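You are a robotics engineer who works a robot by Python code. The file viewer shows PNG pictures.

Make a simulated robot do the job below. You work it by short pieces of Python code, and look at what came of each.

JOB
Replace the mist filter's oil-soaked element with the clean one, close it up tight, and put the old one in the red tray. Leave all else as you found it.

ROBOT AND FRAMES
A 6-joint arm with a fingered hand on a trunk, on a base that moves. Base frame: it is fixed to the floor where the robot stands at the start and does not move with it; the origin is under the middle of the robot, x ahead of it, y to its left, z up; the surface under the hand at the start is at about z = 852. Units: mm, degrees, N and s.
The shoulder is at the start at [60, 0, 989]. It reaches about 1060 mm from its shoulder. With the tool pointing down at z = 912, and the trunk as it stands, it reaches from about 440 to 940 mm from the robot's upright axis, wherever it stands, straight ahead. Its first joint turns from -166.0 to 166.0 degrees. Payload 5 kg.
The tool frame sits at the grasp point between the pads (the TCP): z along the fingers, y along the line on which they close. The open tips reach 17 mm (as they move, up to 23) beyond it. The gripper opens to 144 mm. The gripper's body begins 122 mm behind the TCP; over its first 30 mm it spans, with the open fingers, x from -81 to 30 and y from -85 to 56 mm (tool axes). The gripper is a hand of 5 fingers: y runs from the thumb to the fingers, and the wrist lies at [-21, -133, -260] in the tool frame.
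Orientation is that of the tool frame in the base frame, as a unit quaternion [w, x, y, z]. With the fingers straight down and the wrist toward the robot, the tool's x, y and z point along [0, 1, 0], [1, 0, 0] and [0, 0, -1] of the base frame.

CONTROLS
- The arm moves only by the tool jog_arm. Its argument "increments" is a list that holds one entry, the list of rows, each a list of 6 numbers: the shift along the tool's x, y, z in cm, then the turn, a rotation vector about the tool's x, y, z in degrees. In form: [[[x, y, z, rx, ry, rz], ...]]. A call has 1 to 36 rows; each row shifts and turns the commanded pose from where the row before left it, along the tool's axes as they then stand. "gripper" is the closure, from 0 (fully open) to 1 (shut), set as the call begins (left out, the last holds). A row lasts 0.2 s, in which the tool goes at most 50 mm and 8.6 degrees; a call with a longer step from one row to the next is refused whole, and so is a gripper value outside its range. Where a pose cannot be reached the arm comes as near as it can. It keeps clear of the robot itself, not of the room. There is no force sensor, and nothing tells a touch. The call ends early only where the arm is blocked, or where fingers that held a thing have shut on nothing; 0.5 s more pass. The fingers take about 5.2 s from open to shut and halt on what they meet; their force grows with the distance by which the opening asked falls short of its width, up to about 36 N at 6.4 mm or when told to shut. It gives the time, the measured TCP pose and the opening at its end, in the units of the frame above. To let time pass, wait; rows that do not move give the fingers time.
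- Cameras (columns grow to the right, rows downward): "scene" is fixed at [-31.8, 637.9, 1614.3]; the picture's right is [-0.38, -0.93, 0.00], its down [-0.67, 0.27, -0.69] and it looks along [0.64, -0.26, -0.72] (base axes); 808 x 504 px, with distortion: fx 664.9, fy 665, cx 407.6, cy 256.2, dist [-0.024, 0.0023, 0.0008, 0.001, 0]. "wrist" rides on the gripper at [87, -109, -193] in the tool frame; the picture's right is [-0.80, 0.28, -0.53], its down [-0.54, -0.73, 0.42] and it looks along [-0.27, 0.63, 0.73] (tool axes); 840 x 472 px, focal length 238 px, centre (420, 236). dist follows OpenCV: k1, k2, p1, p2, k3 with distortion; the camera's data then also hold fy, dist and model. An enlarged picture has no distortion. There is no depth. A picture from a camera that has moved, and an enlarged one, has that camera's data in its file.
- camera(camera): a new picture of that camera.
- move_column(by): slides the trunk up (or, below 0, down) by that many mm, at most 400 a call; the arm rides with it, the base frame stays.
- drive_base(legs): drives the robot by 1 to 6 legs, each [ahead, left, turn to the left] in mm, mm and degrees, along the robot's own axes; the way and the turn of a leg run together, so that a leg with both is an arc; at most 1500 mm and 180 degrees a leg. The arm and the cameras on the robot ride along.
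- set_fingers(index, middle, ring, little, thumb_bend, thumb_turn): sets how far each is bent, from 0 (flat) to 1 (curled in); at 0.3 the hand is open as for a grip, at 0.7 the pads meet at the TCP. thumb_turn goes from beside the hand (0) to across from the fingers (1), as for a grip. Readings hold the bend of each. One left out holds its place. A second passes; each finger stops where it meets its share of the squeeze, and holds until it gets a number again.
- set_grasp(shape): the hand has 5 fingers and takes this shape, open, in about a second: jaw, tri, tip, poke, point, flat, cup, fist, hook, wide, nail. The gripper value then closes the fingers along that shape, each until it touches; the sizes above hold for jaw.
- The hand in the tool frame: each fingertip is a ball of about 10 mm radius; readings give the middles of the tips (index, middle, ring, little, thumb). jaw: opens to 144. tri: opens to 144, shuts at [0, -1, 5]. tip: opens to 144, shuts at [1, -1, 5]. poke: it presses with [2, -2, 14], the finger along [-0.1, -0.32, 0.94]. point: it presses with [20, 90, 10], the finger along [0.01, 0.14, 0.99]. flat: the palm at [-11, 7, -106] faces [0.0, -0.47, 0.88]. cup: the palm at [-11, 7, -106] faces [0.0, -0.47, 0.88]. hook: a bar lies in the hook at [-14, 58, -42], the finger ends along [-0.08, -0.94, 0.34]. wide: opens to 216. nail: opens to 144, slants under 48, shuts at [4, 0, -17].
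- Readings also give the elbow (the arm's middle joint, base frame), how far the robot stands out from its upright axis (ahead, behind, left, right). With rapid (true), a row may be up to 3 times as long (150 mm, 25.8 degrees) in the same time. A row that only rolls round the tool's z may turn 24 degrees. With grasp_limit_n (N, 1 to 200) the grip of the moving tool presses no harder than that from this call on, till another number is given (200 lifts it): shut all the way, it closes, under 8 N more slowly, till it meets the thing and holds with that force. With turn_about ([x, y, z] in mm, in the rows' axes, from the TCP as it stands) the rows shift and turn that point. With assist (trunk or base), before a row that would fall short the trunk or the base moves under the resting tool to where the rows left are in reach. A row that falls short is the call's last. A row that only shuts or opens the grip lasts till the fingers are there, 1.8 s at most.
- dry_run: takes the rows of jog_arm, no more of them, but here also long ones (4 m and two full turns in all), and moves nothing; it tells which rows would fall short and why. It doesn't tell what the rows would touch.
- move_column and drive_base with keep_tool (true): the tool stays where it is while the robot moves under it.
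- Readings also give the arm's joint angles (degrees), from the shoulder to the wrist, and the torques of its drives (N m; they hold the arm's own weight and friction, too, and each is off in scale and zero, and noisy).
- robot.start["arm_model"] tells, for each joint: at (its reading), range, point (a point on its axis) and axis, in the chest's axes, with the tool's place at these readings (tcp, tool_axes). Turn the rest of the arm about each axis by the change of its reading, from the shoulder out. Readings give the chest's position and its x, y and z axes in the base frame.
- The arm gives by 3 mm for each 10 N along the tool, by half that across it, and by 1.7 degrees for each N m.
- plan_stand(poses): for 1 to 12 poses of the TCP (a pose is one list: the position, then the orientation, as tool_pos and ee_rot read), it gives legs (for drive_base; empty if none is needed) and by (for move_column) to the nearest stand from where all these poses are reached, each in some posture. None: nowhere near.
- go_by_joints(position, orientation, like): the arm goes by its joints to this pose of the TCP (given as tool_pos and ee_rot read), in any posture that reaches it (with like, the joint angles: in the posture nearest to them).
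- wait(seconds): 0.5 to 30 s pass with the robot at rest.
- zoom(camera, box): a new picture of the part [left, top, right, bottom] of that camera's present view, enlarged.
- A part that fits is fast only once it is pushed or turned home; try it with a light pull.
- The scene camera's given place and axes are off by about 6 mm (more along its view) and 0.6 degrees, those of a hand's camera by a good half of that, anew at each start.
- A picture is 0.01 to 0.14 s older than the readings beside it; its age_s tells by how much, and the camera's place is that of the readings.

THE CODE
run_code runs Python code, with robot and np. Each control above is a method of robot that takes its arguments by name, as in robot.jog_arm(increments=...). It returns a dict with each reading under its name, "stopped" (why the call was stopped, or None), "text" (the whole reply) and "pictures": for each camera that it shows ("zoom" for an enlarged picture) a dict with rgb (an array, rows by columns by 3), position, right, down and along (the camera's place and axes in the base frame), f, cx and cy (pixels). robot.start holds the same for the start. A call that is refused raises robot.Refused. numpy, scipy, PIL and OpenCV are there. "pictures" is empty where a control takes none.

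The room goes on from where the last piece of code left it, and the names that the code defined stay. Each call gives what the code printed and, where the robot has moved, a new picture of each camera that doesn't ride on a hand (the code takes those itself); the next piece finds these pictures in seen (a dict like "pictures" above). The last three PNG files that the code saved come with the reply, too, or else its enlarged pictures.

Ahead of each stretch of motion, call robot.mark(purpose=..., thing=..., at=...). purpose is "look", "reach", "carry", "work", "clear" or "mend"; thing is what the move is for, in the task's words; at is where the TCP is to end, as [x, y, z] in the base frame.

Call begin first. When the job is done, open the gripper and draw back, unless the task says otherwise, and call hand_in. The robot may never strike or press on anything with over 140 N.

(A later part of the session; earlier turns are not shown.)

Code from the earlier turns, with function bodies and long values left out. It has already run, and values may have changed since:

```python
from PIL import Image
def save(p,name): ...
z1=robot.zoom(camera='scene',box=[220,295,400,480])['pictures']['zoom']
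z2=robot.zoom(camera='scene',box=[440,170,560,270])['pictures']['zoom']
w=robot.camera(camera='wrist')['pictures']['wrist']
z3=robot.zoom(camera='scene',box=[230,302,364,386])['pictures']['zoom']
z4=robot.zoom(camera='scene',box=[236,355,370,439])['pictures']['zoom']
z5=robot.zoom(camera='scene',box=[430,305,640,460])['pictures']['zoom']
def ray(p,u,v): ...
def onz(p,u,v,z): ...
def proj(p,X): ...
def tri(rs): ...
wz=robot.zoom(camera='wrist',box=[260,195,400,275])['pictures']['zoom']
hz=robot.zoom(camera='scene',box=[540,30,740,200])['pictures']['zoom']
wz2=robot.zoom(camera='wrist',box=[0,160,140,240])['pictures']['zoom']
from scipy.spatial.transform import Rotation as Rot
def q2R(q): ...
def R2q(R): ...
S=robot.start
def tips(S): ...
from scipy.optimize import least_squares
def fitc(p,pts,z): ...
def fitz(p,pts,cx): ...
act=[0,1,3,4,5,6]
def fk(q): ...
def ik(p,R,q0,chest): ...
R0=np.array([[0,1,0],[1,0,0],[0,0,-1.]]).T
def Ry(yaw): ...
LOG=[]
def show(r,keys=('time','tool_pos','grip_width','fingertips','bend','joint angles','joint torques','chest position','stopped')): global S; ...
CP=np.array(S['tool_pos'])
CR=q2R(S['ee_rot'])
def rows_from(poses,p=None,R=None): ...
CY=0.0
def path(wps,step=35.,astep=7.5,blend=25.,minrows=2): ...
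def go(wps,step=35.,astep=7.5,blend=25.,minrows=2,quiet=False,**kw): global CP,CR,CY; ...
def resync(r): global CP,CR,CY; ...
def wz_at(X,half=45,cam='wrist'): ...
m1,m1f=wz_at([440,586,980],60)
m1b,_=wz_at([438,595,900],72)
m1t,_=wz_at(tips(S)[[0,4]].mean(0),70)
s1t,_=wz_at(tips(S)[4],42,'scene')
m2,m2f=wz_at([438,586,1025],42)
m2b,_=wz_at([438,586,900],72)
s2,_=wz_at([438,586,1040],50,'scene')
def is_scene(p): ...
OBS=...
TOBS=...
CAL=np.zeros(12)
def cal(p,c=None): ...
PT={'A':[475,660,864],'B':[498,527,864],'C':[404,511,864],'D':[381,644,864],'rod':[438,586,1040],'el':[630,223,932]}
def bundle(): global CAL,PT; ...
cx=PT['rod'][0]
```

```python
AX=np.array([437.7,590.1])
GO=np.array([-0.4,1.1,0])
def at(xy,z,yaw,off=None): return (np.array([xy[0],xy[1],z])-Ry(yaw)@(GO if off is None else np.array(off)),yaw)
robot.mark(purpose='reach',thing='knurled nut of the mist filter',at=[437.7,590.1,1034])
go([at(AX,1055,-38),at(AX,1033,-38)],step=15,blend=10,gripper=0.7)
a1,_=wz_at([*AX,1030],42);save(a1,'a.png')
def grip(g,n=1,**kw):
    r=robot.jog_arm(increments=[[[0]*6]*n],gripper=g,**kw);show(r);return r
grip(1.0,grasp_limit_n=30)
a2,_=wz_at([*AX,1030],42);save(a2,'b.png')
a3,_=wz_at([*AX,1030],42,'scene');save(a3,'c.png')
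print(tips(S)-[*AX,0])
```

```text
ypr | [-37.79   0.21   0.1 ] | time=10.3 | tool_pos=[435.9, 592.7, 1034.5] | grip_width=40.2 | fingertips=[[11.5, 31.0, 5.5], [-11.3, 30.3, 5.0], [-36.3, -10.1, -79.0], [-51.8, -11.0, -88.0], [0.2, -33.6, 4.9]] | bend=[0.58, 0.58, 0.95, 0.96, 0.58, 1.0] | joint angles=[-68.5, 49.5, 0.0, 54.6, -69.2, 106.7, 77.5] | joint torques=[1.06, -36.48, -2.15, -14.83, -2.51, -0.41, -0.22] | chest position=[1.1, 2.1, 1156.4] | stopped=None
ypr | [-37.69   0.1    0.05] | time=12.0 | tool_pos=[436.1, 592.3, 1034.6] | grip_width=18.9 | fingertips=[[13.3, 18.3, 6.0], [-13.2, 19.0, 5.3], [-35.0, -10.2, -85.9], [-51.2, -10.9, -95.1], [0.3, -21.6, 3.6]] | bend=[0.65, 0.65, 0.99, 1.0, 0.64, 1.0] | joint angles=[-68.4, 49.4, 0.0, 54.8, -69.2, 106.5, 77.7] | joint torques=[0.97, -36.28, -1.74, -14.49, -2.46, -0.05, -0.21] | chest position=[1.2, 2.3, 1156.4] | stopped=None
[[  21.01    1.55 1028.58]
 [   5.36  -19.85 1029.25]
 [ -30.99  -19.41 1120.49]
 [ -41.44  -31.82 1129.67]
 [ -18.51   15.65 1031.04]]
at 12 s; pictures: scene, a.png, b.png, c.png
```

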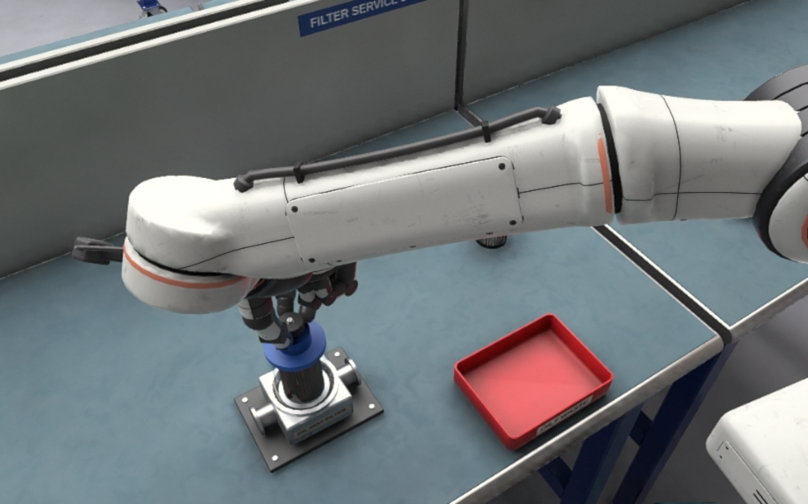

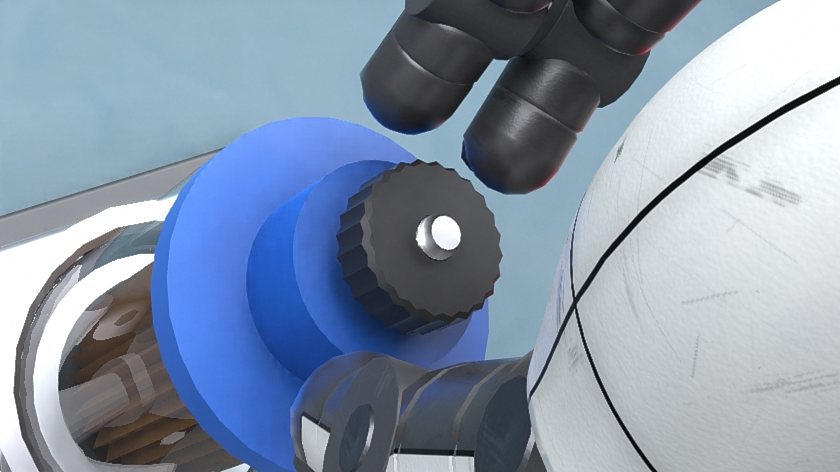

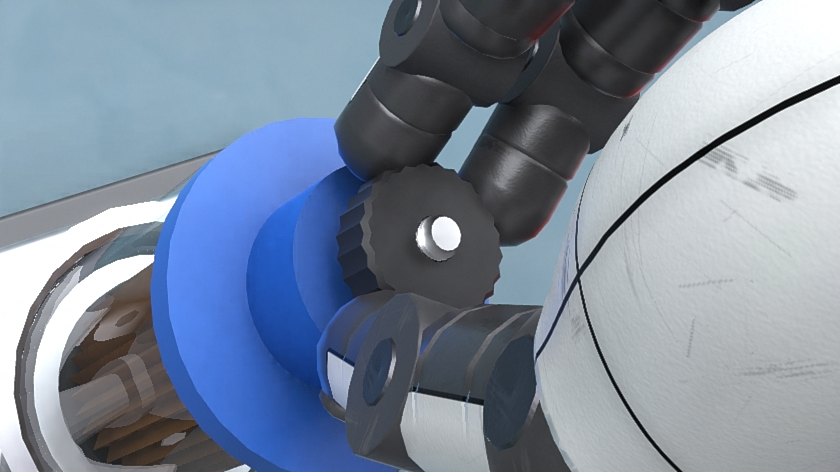

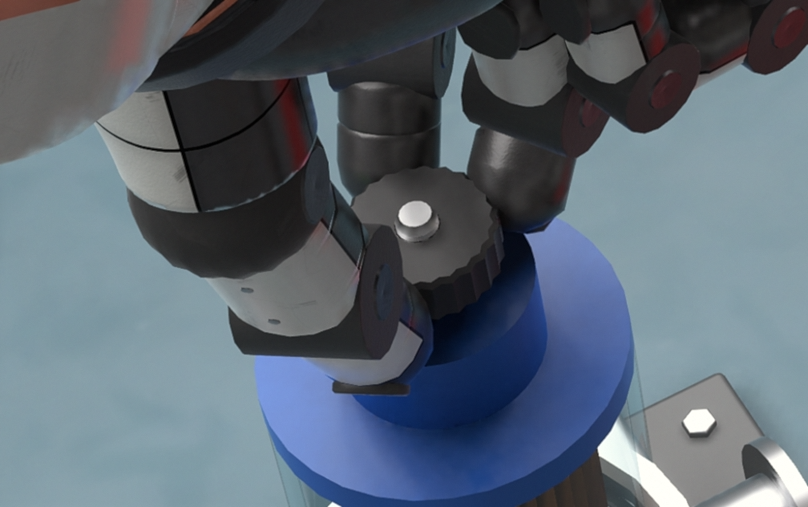

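```python
def circ(S):
    T=tips(S)[[0,1,4]];r=least_squares(lambda x:np.linalg.norm(T[:,:2]-x[:2],axis=1)-x[2],[*T[:,:2].mean(0),22]);return r.x
print(circ(S),onz(cal(a2),446,233,1037.9))
robot.mark(purpose='work',thing='knurled nut of the mist filter (unscrew)',at=[437.7,590.1,1035])
go([at(AX,1033.5,59.5)],astep=8.3)
print(circ(S),CP)
b1,_=wz_at([*AX,1030],42);save(b1,'a.png')
b2,_=wz_at([*AX,1030],42,'scene');save(b2,'b.png')
```

```text
[436.39 591.54  22.31] [ 438.35  590.2  1037.9 ]
ypr | [59.62  0.11 -0.03] | time=15.2 | tool_pos=[436.2, 590.2, 1033.7] | grip_width=17.2 | fingertips=[[13.4, 18.3, 6.0], [-13.2, 19.0, 5.3], [-34.2, -5.6, -92.5], [-51.3, -8.3, -99.6], [0.1, -21.4, 4.5]] | bend=[0.65, 0.66, 1.0, 1.0, 0.64, 1.0] | joint angles=[-54.7, 25.5, 0.0, 93.5, 0.1, 28.1, -17.6] | joint torques=[0.97, -30.69, -2.29, -16.4, -0.1, -1.28, -0.15] | chest position=[1.5, 1.9, 1156.4] | stopped=None
[436.94 590.72  22.24] [ 436.8   589.36 1033.5 ]
at 15 s; pictures: scene, a.png, b.png
```

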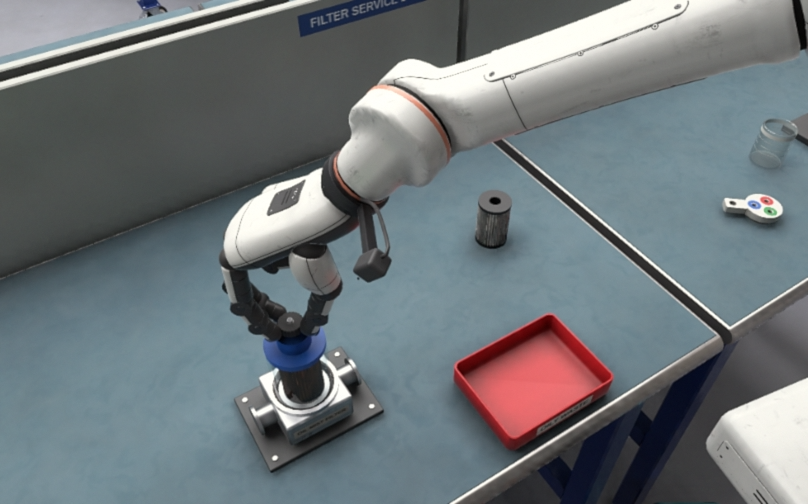

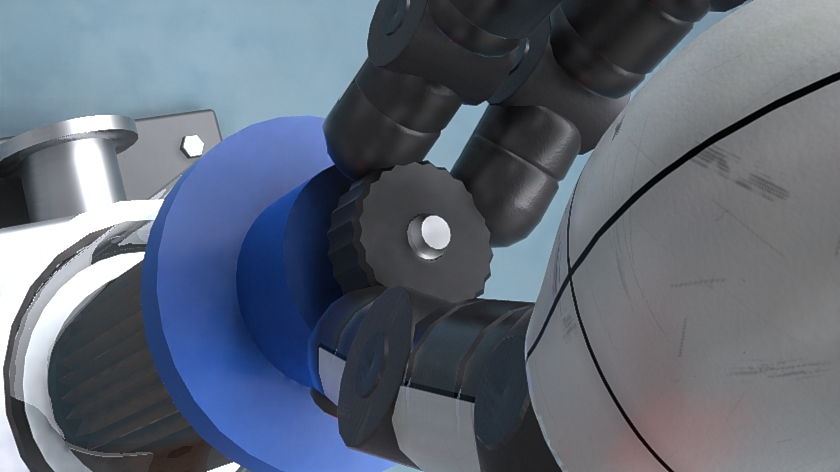

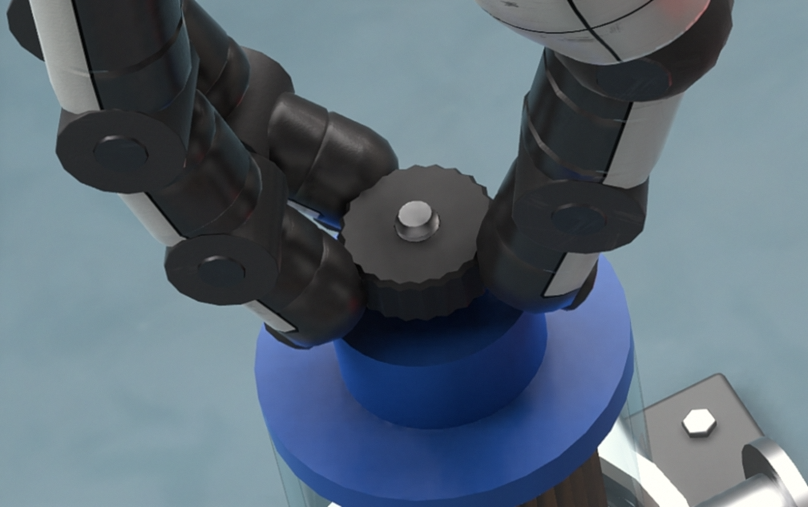

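```python
go([at(AX,1034,147)],astep=8.3)
print(circ(S),CP)
c1,_=wz_at([*AX,1030],42);save(c1,'a.png')
c2,_=wz_at([*AX,1030],42,'scene');save(c2,'b.png')
import cv2
def crop(p,X,mm=22,px=400):
    q=cal(p);u,v=proj(q,X);s=q['f']/((np.array(X)-q['position'])@q['along'])*mm/(px/2)
    return cv2.warpAffine(np.asarray(p['rgb']).astype(np.uint8),np.array([[s,0,u-s*px/2],[0,s,v-s*px/2]]),(px,px),flags=cv2.INTER_CUBIC|cv2.WARP_INVERSE_MAP)
def strip(ps,X,name='c.png',mm=22,px=400,gam=.7):
    im=np.hstack([crop(p,X,mm,px) for p in ps]);Image.fromarray((255*(im/255.)**gam).astype(np.uint8)).save(name)
strip([a3,b2,c2],[*AX,1032])
```

```text
ypr | [146.98  -0.39  -0.47] | time=18.0 | tool_pos=[439.1, 590.6, 1033.4] | grip_width=17.2 | fingertips=[[13.4, 18.3, 6.0], [-13.2, 19.0, 5.3], [-34.2, -5.6, -92.5], [-51.3, -8.3, -99.6], [1.5, -21.3, 3.9]] | bend=[0.65, 0.65, 1.0, 1.0, 0.64, 1.0] | joint angles=[-46.5, 56.8, 0.0, 41.8, 2.2, 108.2, -138.5] | joint torques=[2.88, -39.61, -2.5, -15.12, 1.33, 2.09, -0.02] | chest position=[1.1, 3.7, 1157.4] | stopped=None
[438.59 591.42  22.23] [ 438.4   589.17 1034.  ]
at 18 s; pictures: scene, a.png, b.png, c.png
```

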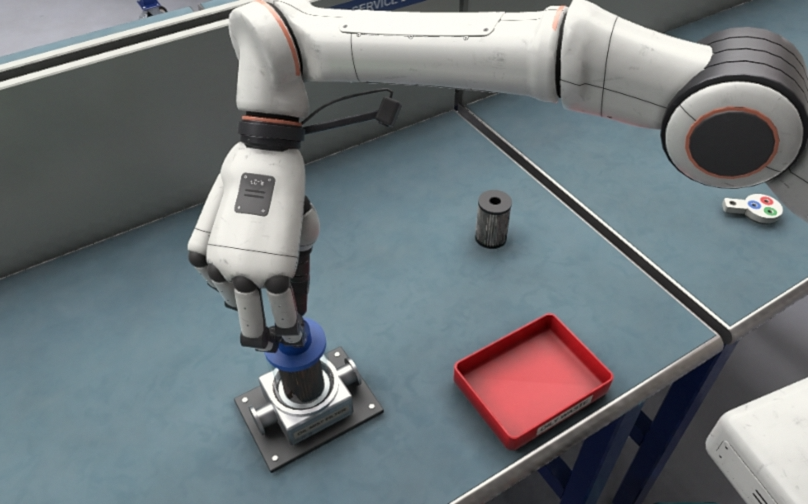

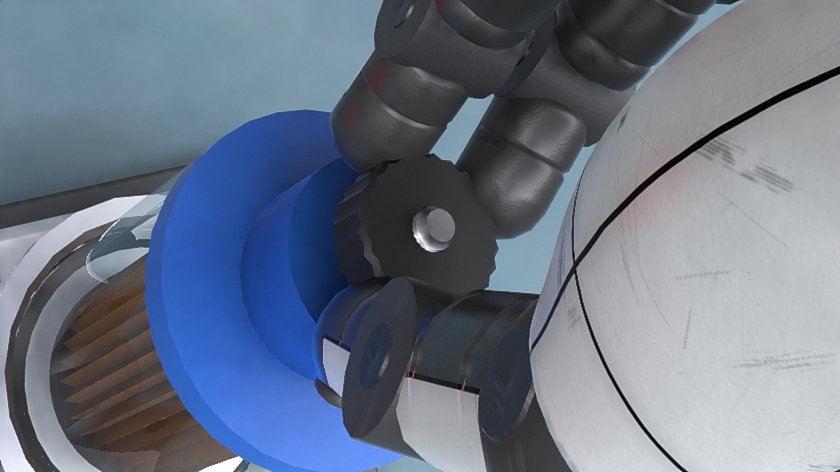

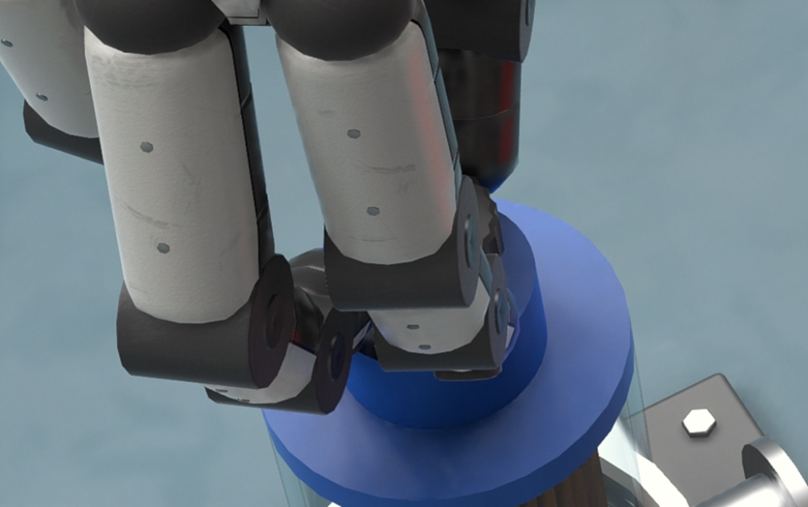

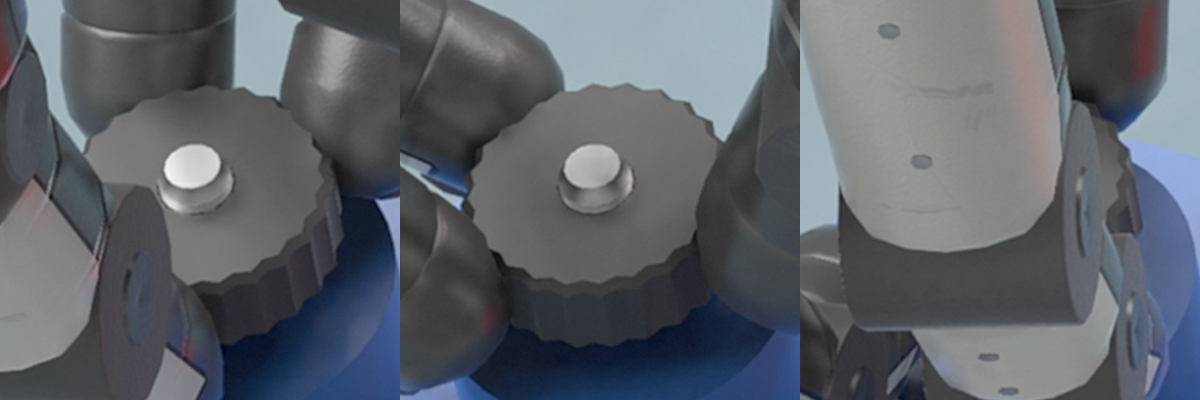

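```python
OBS+=[(a1,'rod',446,232.5),(b1,'rod',435,232),(c1,'rod',440.5,225),(b1,'A',192.5,146)]
bundle()
for p in (a1,b1,c1):
    u,v=[o[2:] for o in OBS if o[0] is p and o[1]=='rod'][0]
    print(onz(cal(p),u,v,PT['rod'][2]),p['S']['tool_pos'])
strip([a2,b1,c1],[*AX,1032])
```

```text
CAL [ 2.58 -0.43 -3.47 -0.24 -0.3   0.1   1.09 -1.67 -4.98  0.15 -0.24 -0.03] 
sd [1.55 1.89 1.28 0.13 0.1  0.07 0.69 0.58 0.95 0.11 0.12 0.07]
A [472.05 664.78 863.48] [0.34 0.34 0.91]
B [495.43 531.06 863.47] [0.39 0.36 0.91]
C [401.12 514.66 863.48] [0.38 0.39 0.91]
D [377.82 648.37 863.49] [0.37 0.37 0.91]
rod [ 436.65  589.83 1038.05] [0.22 0.24 0.67]
el [629.1  226.99 932.39] [1.08 0.54 1.41]
res [0.11 0.27 0.04 0.49 0.53 0.58 0.56 0.51 0.18 0.72 0.69 0.09 0.79 0.61
 0.49 0.62 0.64 0.12 0.28 0.46 1.41 1.38 0.24 0.41 1.35 1.08 1.88 1.01
 0.84 1.24 1.25 1.6  1.37 0.95]
[ 437.36  589.67 1038.05] [435.9, 592.7, 1034.5]
[ 435.86  589.95 1038.05] [436.2, 590.2, 1033.7]
[ 436.64  589.68 1038.05] [439.1, 590.6, 1033.4]
at 18 s; pictures: c.png
```

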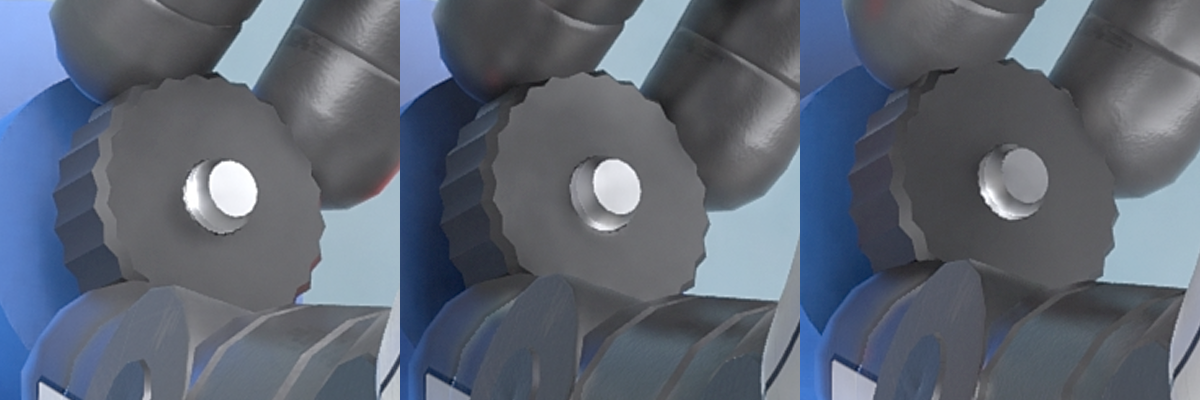

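```python
def roll(yaw,p0=None,p1=None,amax=18.,**kw):
    """roll about the tool's z; the first row also shifts to p0, the last to p1"""
    global CP,CR,CY
    D=abs(yaw-CY);sg=np.sign(yaw-CY);n=3
    while True:
        v=np.array([min(amax,6+6*k,6+6*(n-1-k)) for k in range(n)])
        if v.sum()>=D:break
        n+=1
    v=v/v.sum()*D;ys=CY+sg*np.cumsum(v)
    p0=CP if p0 is None else np.array(p0,float);p1=p0 if p1 is None else np.array(p1,float)
    rows=rows_from([(p0 if k<n-1 else p1,Ry(y)) for k,y in enumerate(ys)])
    rows=[[round(x,6)+0. for x in r] for r in rows]
    r=robot.jog_arm(increments=[rows],**kw)
    CP=p1.copy();CY=yaw;CR=Ry(yaw)
    if r['stopped']: print(r['text']);resync(r)
    show(r,('time','tool_pos','grip_width','joint torques','stopped'));return r
def gq(g,**kw):
    r=robot.jog_arm(increments=[[[0]*6]],gripper=g,**kw);show(r,('time','tool_pos','grip_width','joint torques','stopped'));return r
AX=np.array([437.3,589.8]);turned=185
robot.mark(purpose='work',thing='knurled nut of the mist filter (unscrew)',at=[*AX,1036])
gq(0.72)
roll(-38,[*AX,1033.7])
d0,_=wz_at([*AX,1030],42,'scene')
gq(1.0,grasp_limit_n=20)
roll(147,None,[*AX,1037.5],amax=14)
print(circ(S),S['fingertips']);turned+=185
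d1,_=wz_at([*AX,1030],42);save(d1,'a.png')
strip([a3,b2,d0],[*AX,1032],'b.png');strip([a2,c1,d1],[*AX,1032])
```

```text
ypr | [146.82  -0.36  -0.06] | time=19.9 | tool_pos=[438.2, 588.7, 1033.6] | grip_width=41.7 | joint torques=[0.93, -38.03, -1.9, -13.59, 2.19, 1.76, -0.1] | stopped=None
ypr | [-38.15   0.1   -0.21] | time=24.3 | tool_pos=[437.0, 589.1, 1034.6] | grip_width=41.7 | joint torques=[1.04, -35.35, -1.96, -14.64, -2.6, -0.11, -0.19] | stopped=None
ypr | [-38.15   0.05  -0.1 ] | time=26.0 | tool_pos=[437.2, 589.5, 1034.3] | grip_width=21.1 | joint torques=[0.16, -36.43, -1.5, -14.17, -2.53, -0.18, -0.15] | stopped=None
ypr | [146.97   0.     0.  ] | time=29.9 | tool_pos=[438.5, 590.2, 1035.4] | grip_width=20.2 | joint torques=[2.02, -41.81, -1.69, -14.58, 2.28, 4.01, 0.23] | stopped=None
[438.39 589.57  22.2 ] [[12.3, 18.6, 6.1], [-12.6, 17.6, 5.7], [-34.4, -5.8, -93.2], [-52.3, -6.7, -100.1], [-0.9, -22.4, 3.7]]
at 30 s; pictures: scene, a.png, b.png, c.png
```

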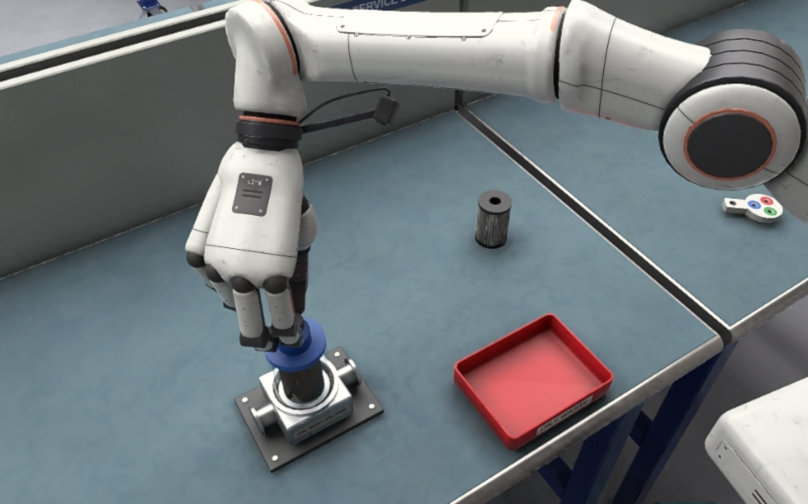

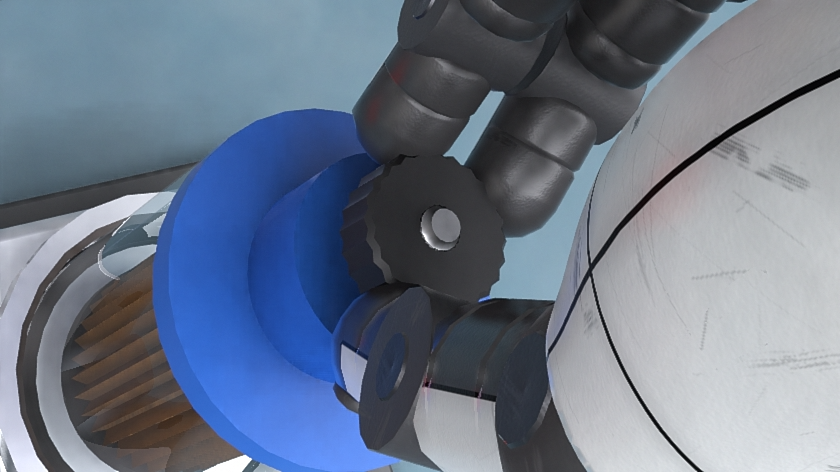

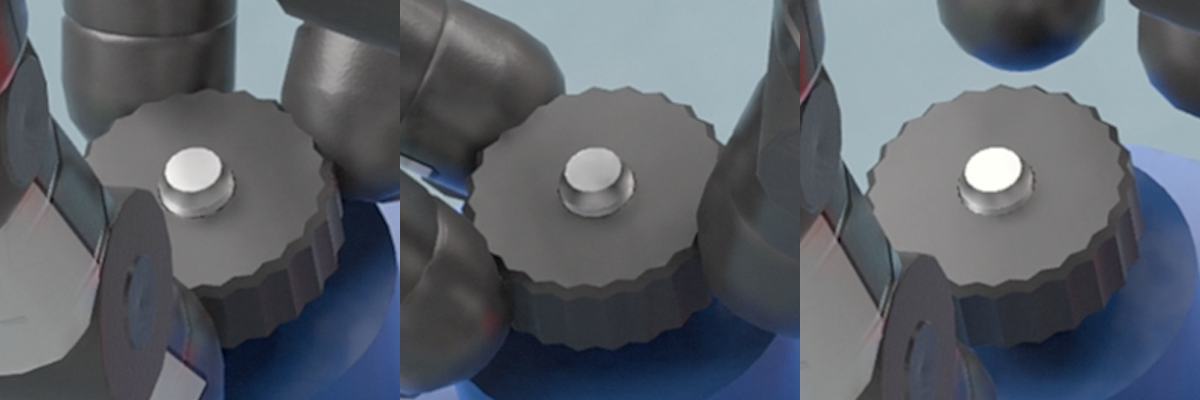

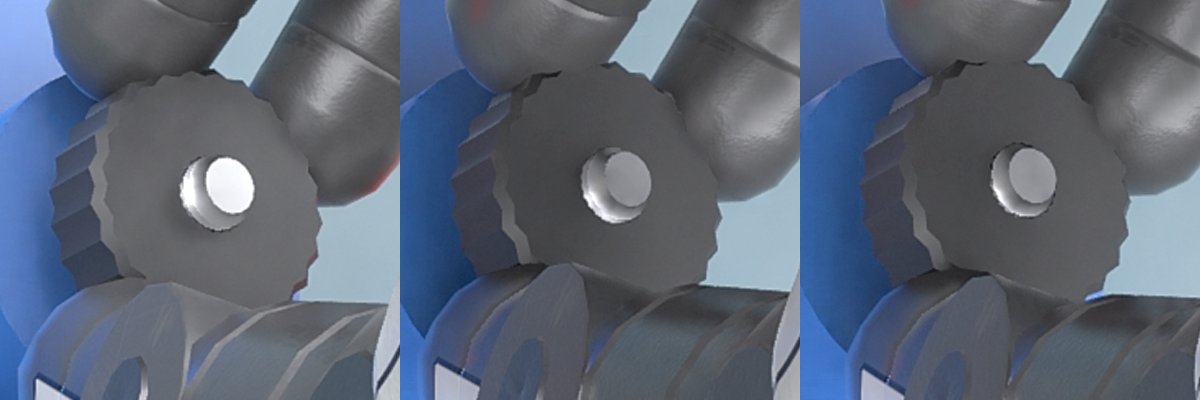

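```python
PITCH=1.25;SS=[d0];WS=[d1]
def unscrew():
    global turned
    z=1033.2+PITCH*turned/360
    gq(0.72);roll(-38,[*AX,z])
    SS.append(wz_at([*AX,1030],42,'scene')[0])
    gq(1.0,grasp_limit_n=20)
    roll(147,None,[*AX,z+4.2],amax=14);turned+=185
    WS.append(wz_at([*AX,1030],42)[0])
    lag=CP[2]-S['tool_pos'][2];print('turned',turned,'lag',lag,'t2',S['joint torques'][1])
    return lag<1.3 or S['joint torques'][1]>-39.8 or S['stopped']
for k in range(2):
    if unscrew():break
save(WS[-1],'a.png');strip(SS[-3:],[*AX,1032],'b.png');strip(WS[-3:],[*AX,1032])
```

```text
ypr | [146.72  -0.11   0.2 ] | time=31.8 | tool_pos=[437.1, 588.8, 1039.5] | grip_width=41.8 | joint torques=[0.63, -38.21, -2.58, -14.48, 2.18, 1.68, -0.12] | stopped=None
ypr | [-37.9   -0.05  -0.15] | time=35.6 | tool_pos=[434.7, 591.5, 1037.6] | grip_width=41.8 | joint torques=[0.65, -35.25, -1.27, -14.47, -2.66, -0.17, -0.12] | stopped=None
ypr | [-37.9   -0.    -0.26] | time=37.3 | tool_pos=[435.5, 589.3, 1036.3] | grip_width=22.5 | joint torques=[1.41, -36.97, -2.54, -14.85, -3.08, -0.58, -0.15] | stopped=None
ypr | [146.87  -0.29  -0.68] | time=41.1 | tool_pos=[439.1, 591.2, 1039.0] | grip_width=20.2 | joint torques=[-2.45, -40.88, -1.96, -14.95, 3.51, 4.41, 0.32] | stopped=None
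turned 555 lag -0.31527777777773736 t2 -40.88
at 41 s; pictures: scene, a.png, b.png, c.png
```

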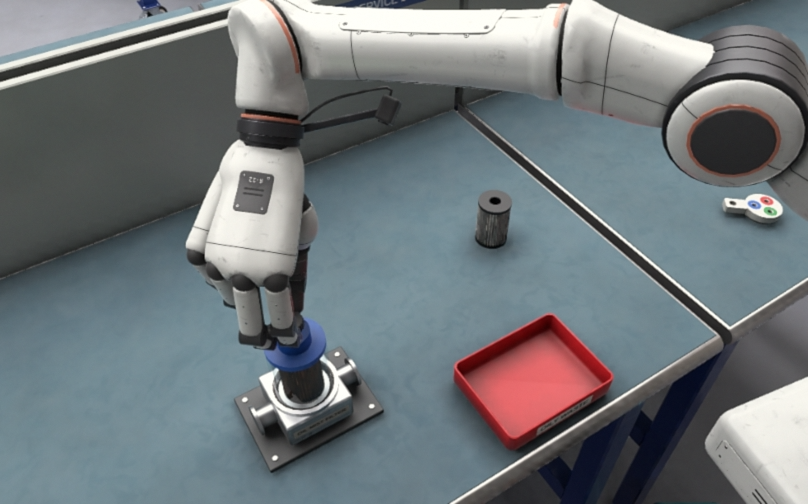

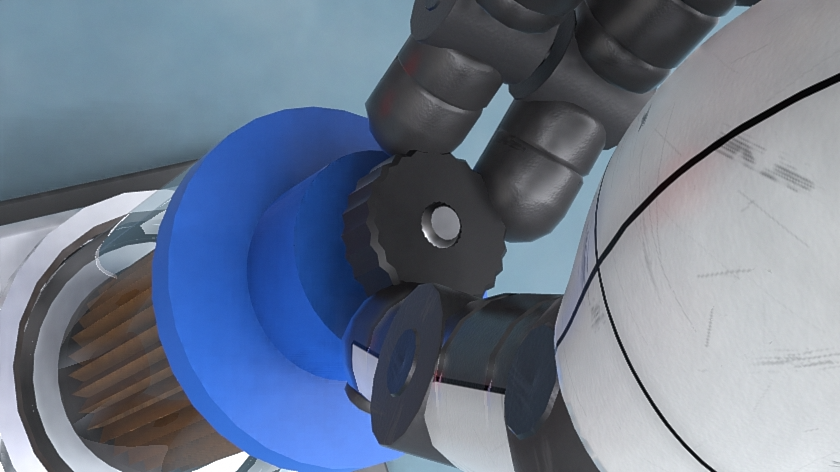

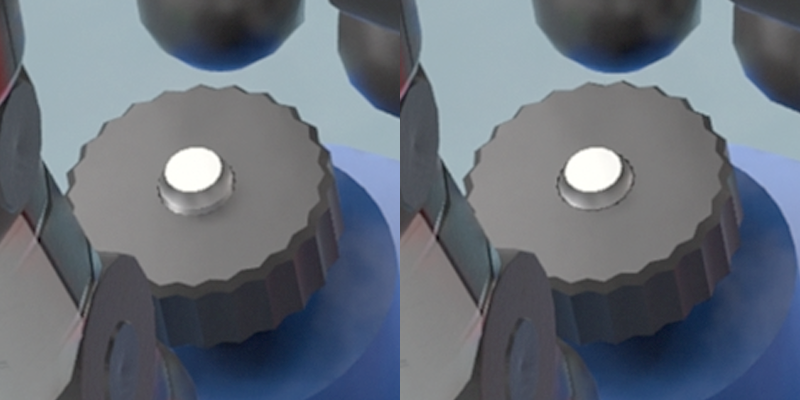

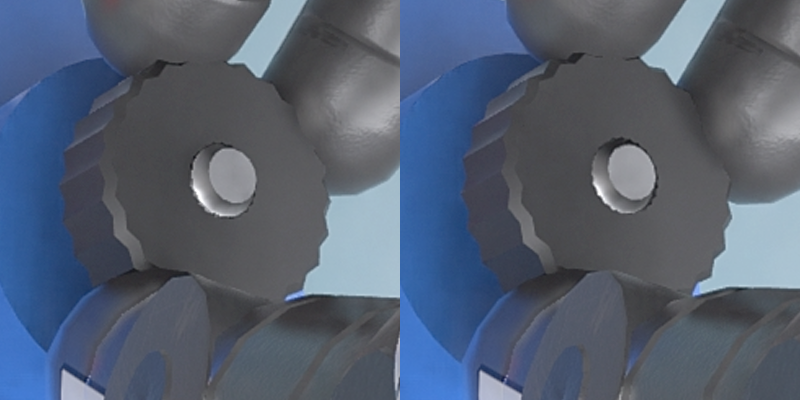

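```python
print(S['text'])
d=robot.dry_run(increments=[[[0,0,0,0,0,0]]]);print({k:v for k,v in d.items()})
print(tips(S));print(CP+np.array(S['fingertips'])@CR.T)
```

```text
time: 41.1
tool_pos: [439.1, 591.2, 1039.0]
ee_rot: [0.004, -0.476, 0.879, 0.005]
grip_width: 20.2
shape: tri
bend: [0.64, 0.66, 1.0, 1.0, 0.64, 1.0]
fingertips: [[11.9, 21.2, 4.7], [-13.4, 18.0, 4.8], [-35.7, -6.2, -93.2], [-51.8, -8.3, -99.7], [-1.5, -22.3, 4.4]]
joint angles: [-46.7, 56.4, 0.0, 42.0, 2.3, 107.8, -138.2]
joint torques: [-2.45, -40.88, -1.96, -14.95, 3.51, 4.41, 0.32]
elbow: [277.8, 228.7, 1321.1]
joints allow a turn about the tool's z of: [80.0, -10.0]
trunk travel left (down, up): [-568.0, 22.0]
robot x, y, heading: [0.2, -1.7, 0.1]
stands out: [627.0, 319.0, 681.0, 319.0]
chest position: [1.6, 3.9, 1157.7]
chest axes: [[1.0, 0.0, -0.0019], [0.0, 1.0, -0.0028], [0.0019, 0.0028, 1.0]]
{'stopped': None, 'text': 'every row is in reach\nfingertips at the last pose, as now bent (base frame): [[412.0, 591.0, 1035.0], [428.0, 610.0, 1035.0], [461.0, 616.0, 1133.0], [472.0, 628.0, 1140.0], [456.0, 579.0, 1036.0]]', 'every row is in reach': '', 'fingertips at the last pose, as now bent (base frame)': [[412.0, 591.0, 1035.0], [428.0, 610.0, 1035.0], [461.0, 616.0, 1133.0], [472.0, 628.0, 1140.0], [456.0, 579.0, 1036.0]], 'pictures': {}}
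[[ 414.85  592.88 1034.27]
 [ 431.36  612.32 1034.45]
 [ 463.59  616.53 1132.58]
 [ 474.13  628.78 1139.26]
 [ 458.61  580.33 1034.51]]
[[ 413.04  591.37 1033.98]
 [ 429.5   610.84 1033.88]
 [ 461.94  616.36 1131.88]
 [ 472.47  628.72 1138.38]
 [ 456.82  578.91 1034.28]]
at 41 s; pictures: scene
```

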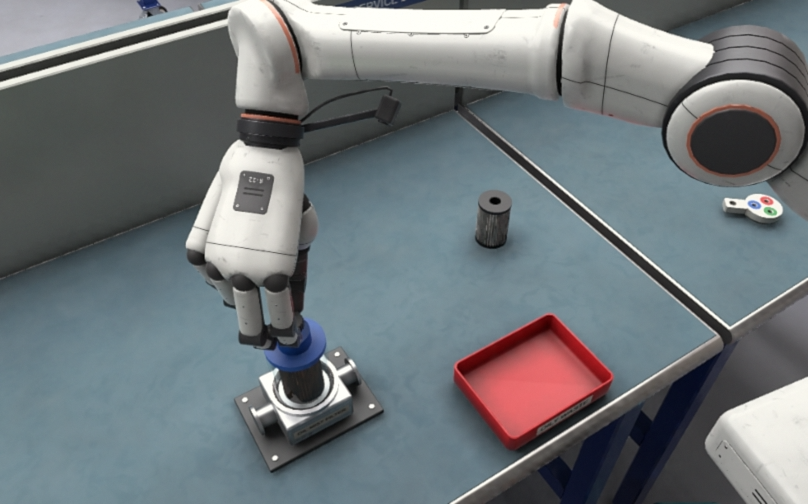

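```python
rng=np.random.default_rng(0)
def cmdpos(n=10):
    E=[]
    for k in range(n):
        dl=rng.uniform(-2,2,3)
        d=robot.dry_run(increments=[[[*map(float,dl/10),0,0,0]]])
        T=np.array(d['fingertips at the last pose, as now bent (base frame)'])
        E.append(T-(np.array(S['fingertips'])+dl)@CR.T)
    return np.mean(E,0)
E=cmdpos();print(E,CP);CP=E[[0,1,4]].mean(0)
def unscrew():
    global turned
    z=1033.8+PITCH*turned/360
    gq(0.72);roll(-38,[*AX,z])
    SS.append(wz_at([*AX,1030],42,'scene')[0])
    gq(1.0,grasp_limit_n=20)
    roll(147,None,[*AX,z+4.2],amax=14);turned+=185
    WS.append(wz_at([*AX,1030],42)[0])
    print('turned',turned,'lag',CP[2]-S['tool_pos'][2],'tips z',tips(S)[[0,1,4],2])
    return S['joint torques'][5]<2.6 or S['stopped']
for k in range(2):
    if unscrew():break
save(WS[-1],'a.png');strip(SS[-3:],[*AX,1032],'b.png');strip(WS[-3:],[*AX,1032])
```

```text
[[ 436.45  589.37 1039.34]
 [ 436.08  588.99 1039.44]
 [ 436.44  589.47 1039.44]
 [ 436.41  589.61 1039.94]
 [ 436.27  589.92 1039.94]] [ 437.3   589.8  1038.68]
ypr | [146.97  -0.1   -0.05] | time=42.6 | tool_pos=[436.0, 589.8, 1039.3] | grip_width=42.0 | joint torques=[1.05, -38.11, -2.3, -14.67, 2.04, 1.72, -0.17] | stopped=None
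ypr | [-38.05   0.21   0.1 ] | time=46.4 | tool_pos=[437.4, 590.0, 1035.8] | grip_width=42.0 | joint torques=[0.83, -35.26, -1.64, -14.64, -2.55, -0.34, -0.26] | stopped=None
ypr | [-38.15   0.     0.  ] | time=48.2 | tool_pos=[437.4, 590.1, 1035.9] | grip_width=21.2 | joint torques=[1.07, -35.53, -2.05, -14.96, -2.28, -0.02, -0.27] | stopped=None
ypr | [146.87  -0.19  -0.37] | time=52.1 | tool_pos=[437.6, 590.1, 1036.9] | grip_width=20.5 | joint torques=[-0.93, -40.05, -2.35, -14.61, 2.85, 3.09, 0.08] | stopped=None
turned 740 lag 3.0270833333331666 tips z [1030.88 1031.45 1033.13]
ypr | [146.72  -0.2   -0.11] | time=53.6 | tool_pos=[437.0, 590.1, 1039.4] | grip_width=41.0 | joint torques=[0.47, -37.74, -2.13, -14.18, 2.17, 1.67, -0.14] | stopped=None
ypr | [-38.2    0.1    0.05] | time=57.3 | tool_pos=[436.4, 590.7, 1037.1] | grip_width=41.0 | joint torques=[0.51, -35.87, -1.78, -14.19, -2.52, -0.21, -0.23] | stopped=None
ypr | [-38.2    0.05  -0.1 ] | time=59.2 | tool_pos=[436.5, 590.3, 1036.7] | grip_width=21.9 | joint torques=[0.54, -36.49, -1.54, -14.46, -2.48, -0.13, -0.32] | stopped=None
ypr | [146.97  -0.19  -0.37] | time=63.0 | tool_pos=[437.3, 590.6, 1037.9] | grip_width=19.8 | joint torques=[-1.62, -42.38, -2.51, -15.5, 3.66, 3.49, 0.14] | stopped=None
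turned 925 lag 2.6694444444442524 tips z [1031.79 1033.04 1033.42]
at 63 s; pictures: scene, a.png, b.png, c.png
```

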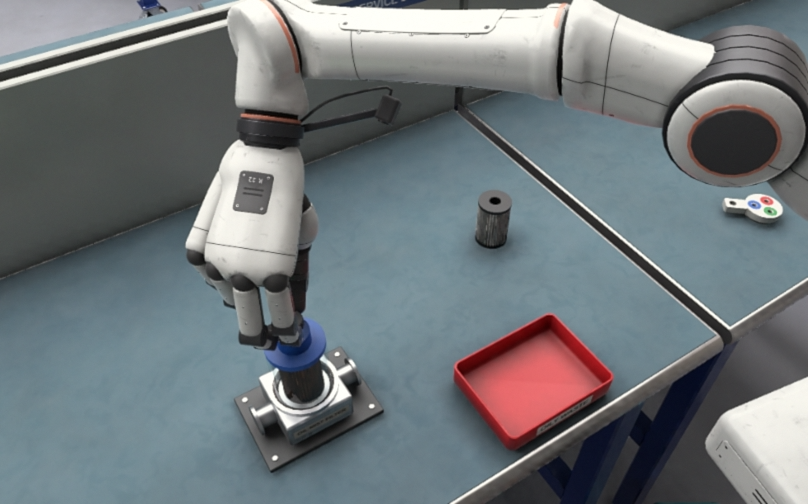

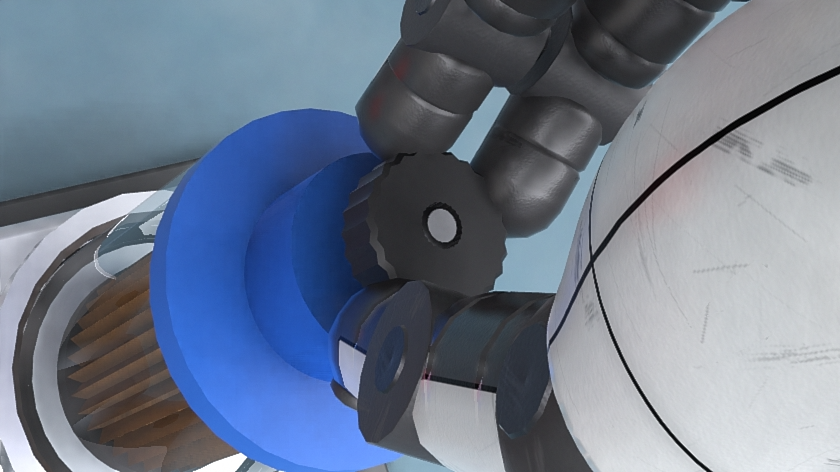

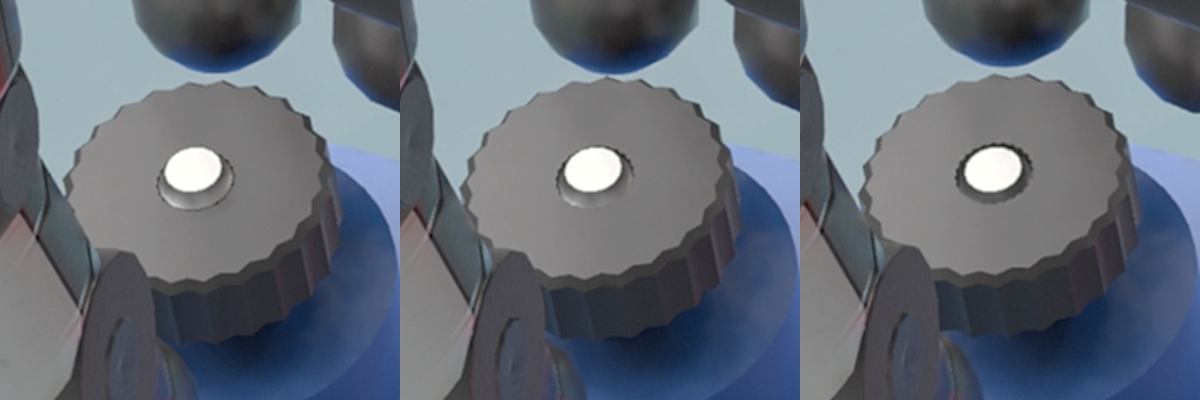

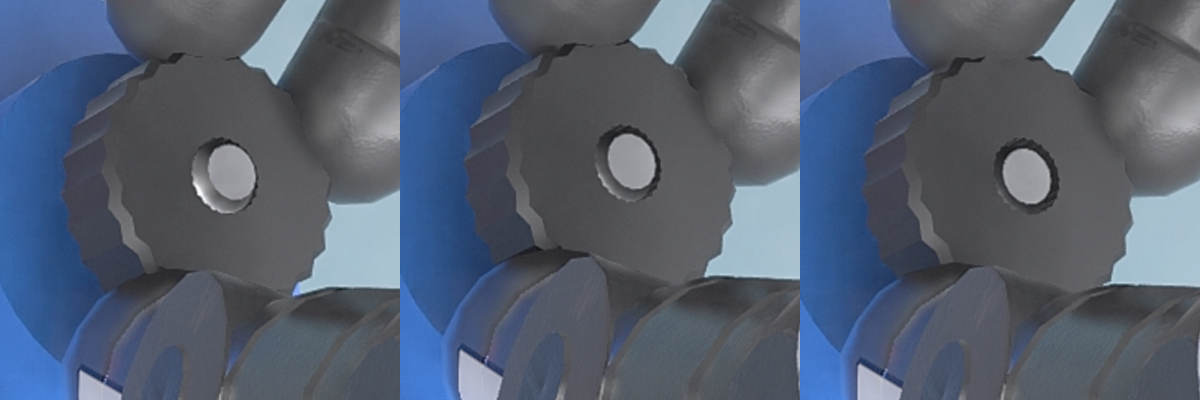

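```python
for k in range(3):
    if unscrew() or CP[2]-S['tool_pos'][2]<1.5:break
save(WS[-1],'a.png');strip(SS[-3:],[*AX,1032],'b.png');strip(WS[-3:],[*AX,1032])
```

```text
ypr | [146.72  -0.2   -0.11] | time=64.5 | tool_pos=[437.5, 590.5, 1040.1] | grip_width=41.3 | joint torques=[0.26, -37.73, -1.53, -14.85, 2.09, 1.73, -0.17] | stopped=None
ypr | [-38.2    0.15  -0.05] | time=68.9 | tool_pos=[439.5, 590.1, 1037.4] | grip_width=41.3 | joint torques=[0.53, -36.44, -1.94, -14.29, -2.33, -0.29, -0.06] | stopped=None
ypr | [-38.2    0.15  -0.05] | time=70.8 | tool_pos=[438.6, 589.4, 1037.2] | grip_width=20.0 | joint torques=[0.27, -36.33, -1.85, -14.17, -2.28, -0.32, -0.26] | stopped=None
ypr | [146.62  -0.29  -0.42] | time=74.7 | tool_pos=[438.1, 590.0, 1038.6] | grip_width=17.9 | joint torques=[4.09, -40.49, -1.86, -15.98, 1.31, 2.03, -0.08] | stopped=None
turned 1110 lag 2.6118055555557476 tips z [1033.   1033.09 1034.59]
at 75 s; pictures: scene, a.png, b.png, c.png
```

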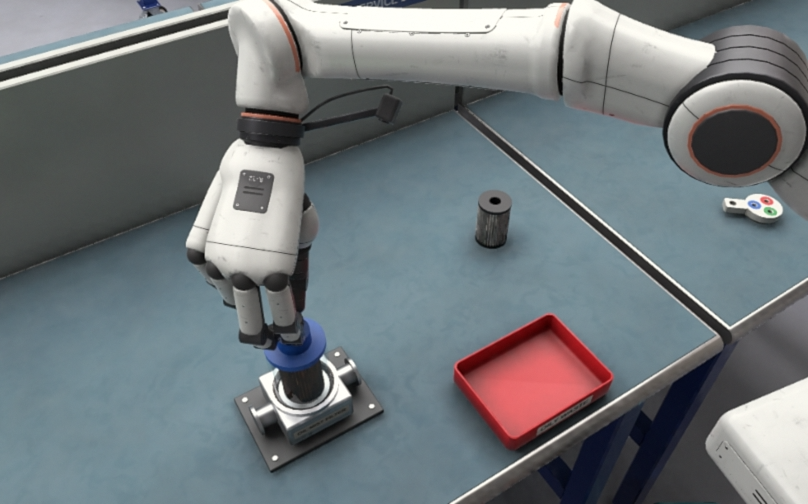

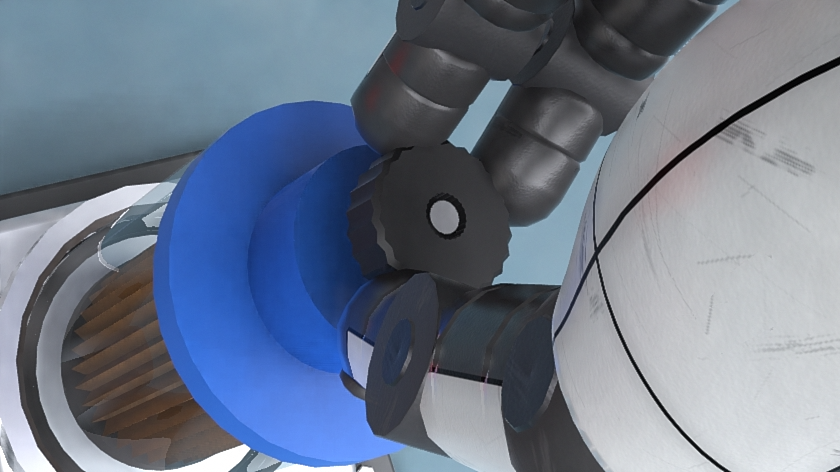

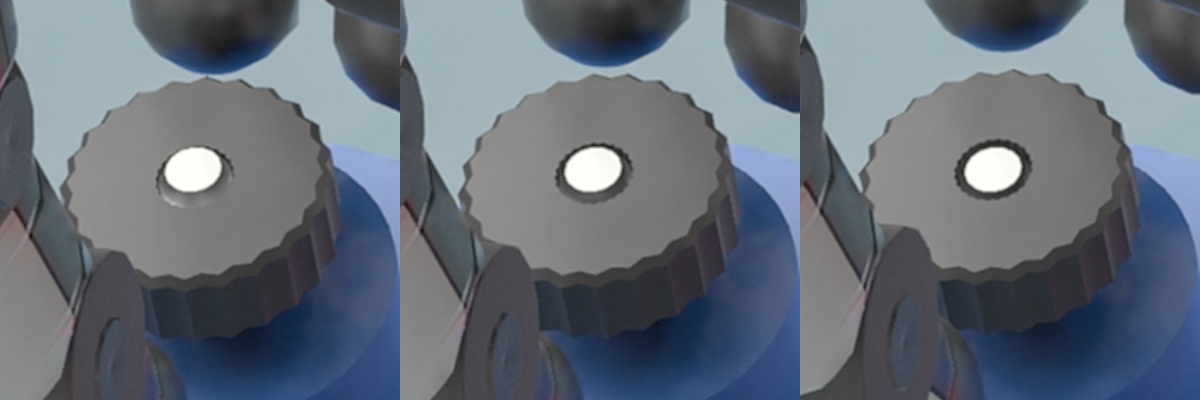

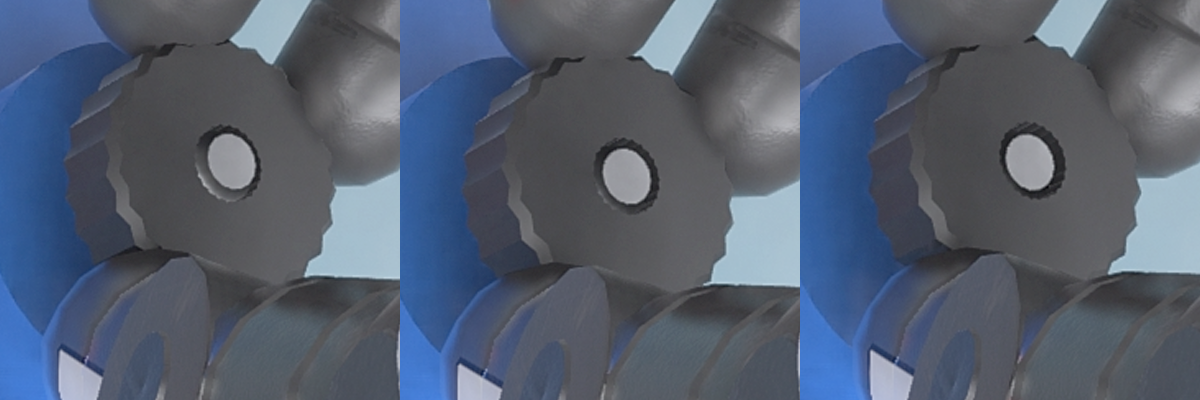

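```python
def jac(q):
    q=np.array(q,float);p,R,_=fk(q);J=[]
    for i in act:
        q2=q.copy();q2[i]+=.01;p2,R2,_=fk(q2)
        J.append(np.r_[(p2-p)/1000,Rot.from_matrix(R2@R.T).as_rotvec()]/np.radians(.01))
    return np.array(J)
SIG=np.array([.35,.45,.35,.12,.12,.06])
def force(S,free,mz=False):
    J=jac(S['joint angles']);J=J[:,[0,1,2,5]] if mz else J[:,:3]
    dt=(np.array(S['joint torques'])-free)[act]
    return np.linalg.lstsq(J/SIG[:,None],dt/SIG,rcond=None)[0]
def yawof(r): return Rot.from_matrix(q2R(r['ee_rot'])@R0.T).as_euler('ZYX',degrees=True)[0]
F147=np.mean([r['joint torques'] for r in LOG if abs(yawof(r)-147)<1 and r['grip_width']>35],0)
Fm38=np.mean([r['joint torques'] for r in LOG if abs(yawof(r)+38)<1 and 35<r['grip_width']<50],0)
for r in LOG:
    if abs(yawof(r)-147)<1: print(r['time'],r['grip_width'],force(r,F147))
def loop(n):
    for k in range(n):
        unscrew();F=force(S,F147);print('F',F)
        if S['stopped'] or (F[2]<2.2 and CP[2]-S['tool_pos'][2]<2.2):print('FREE?');break
    save(WS[-1],'a.png');strip(SS[-3:],[*AX,1034],'b.png');strip(WS[-3:],[*AX,1034])
loop(3)
```

```text
18.0 17.2 [ 1.19 -4.6   3.06]
19.9 41.7 [-0.35 -0.48 -0.19]
29.9 20.2 [-3.57 -7.88  7.34]
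31.8 41.8 [0.09 0.15 0.26]
41.1 20.2 [-7.28 -3.31  6.04]
42.6 42.0 [ 0.41 -0.32  0.43]
52.1 20.5 [-3.6  -1.71  3.51]
53.6 41.0 [-0.14  0.3  -0.42]
63.0 19.8 [-4.4  -0.7   6.64]
64.5 41.3 [-0.01  0.36 -0.07]
74.7 17.9 [ 2.48 -4.99  4.72]
ypr | [146.46  -0.26  -0.01] | time=76.6 | tool_pos=[438.7, 588.3, 1041.3] | grip_width=42.5 | joint torques=[0.79, -38.25, -2.06, -14.04, 2.21, 1.77, -0.14] | stopped=None
ypr | [-38.15   0.31   0.15] | time=80.9 | tool_pos=[437.4, 588.9, 1037.3] | grip_width=42.2 | joint torques=[1.03, -35.58, -1.67, -14.38, -2.44, -0.42, -0.22] | stopped=None
ypr | [-38.15   0.26  -0.  ] | time=82.8 | tool_pos=[437.6, 589.2, 1037.2] | grip_width=21.0 | joint torques=[0.43, -36.53, -1.24, -14.84, -2.55, -0.28, -0.11] | stopped=None
ypr | [146.72  -0.14  -0.47] | time=86.7 | tool_pos=[437.8, 590.6, 1038.5] | grip_width=21.3 | joint torques=[3.03, -42.5, -1.56, -16.41, 1.79, 1.92, -0.12] | stopped=None
turned 1295 lag 3.3541666666667425 tips z [1033.04 1032.45 1034.85]
F [ 2.58 -3.    6.17]
ypr | [146.46  -0.2   -0.11] | time=88.6 | tool_pos=[438.1, 590.3, 1042.4] | grip_width=41.3 | joint torques=[0.84, -38.03, -2.04, -14.72, 2.25, 1.74, -0.22] | stopped=None
ypr | [-38.46   0.15  -0.31] | time=92.8 | tool_pos=[438.4, 590.2, 1038.1] | grip_width=41.2 | joint torques=[0.21, -36.39, -1.66, -14.21, -2.31, -0.29, -0.16] | stopped=None
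ypr | [-38.41   0.2   -0.16] | time=94.5 | tool_pos=[437.0, 590.3, 1039.1] | grip_width=21.8 | joint torques=[1.98, -37.12, -2.44, -14.97, -2.87, -0.6, -0.11] | stopped=None
ypr | [146.36   0.     0.  ] | time=98.5 | tool_pos=[439.4, 590.5, 1042.5] | grip_width=20.5 | joint torques=[0.8, -38.49, -2.36, -14.17, 2.12, 1.47, -0.28] | stopped=None
turned 1480 lag -0.0034722222221716947 tips z [1037.2 1037.1 1038.7]
F [ 0.8   0.81 -0.11]
FREE?
at 99 s; pictures: scene, a.png, b.png, c.png
```

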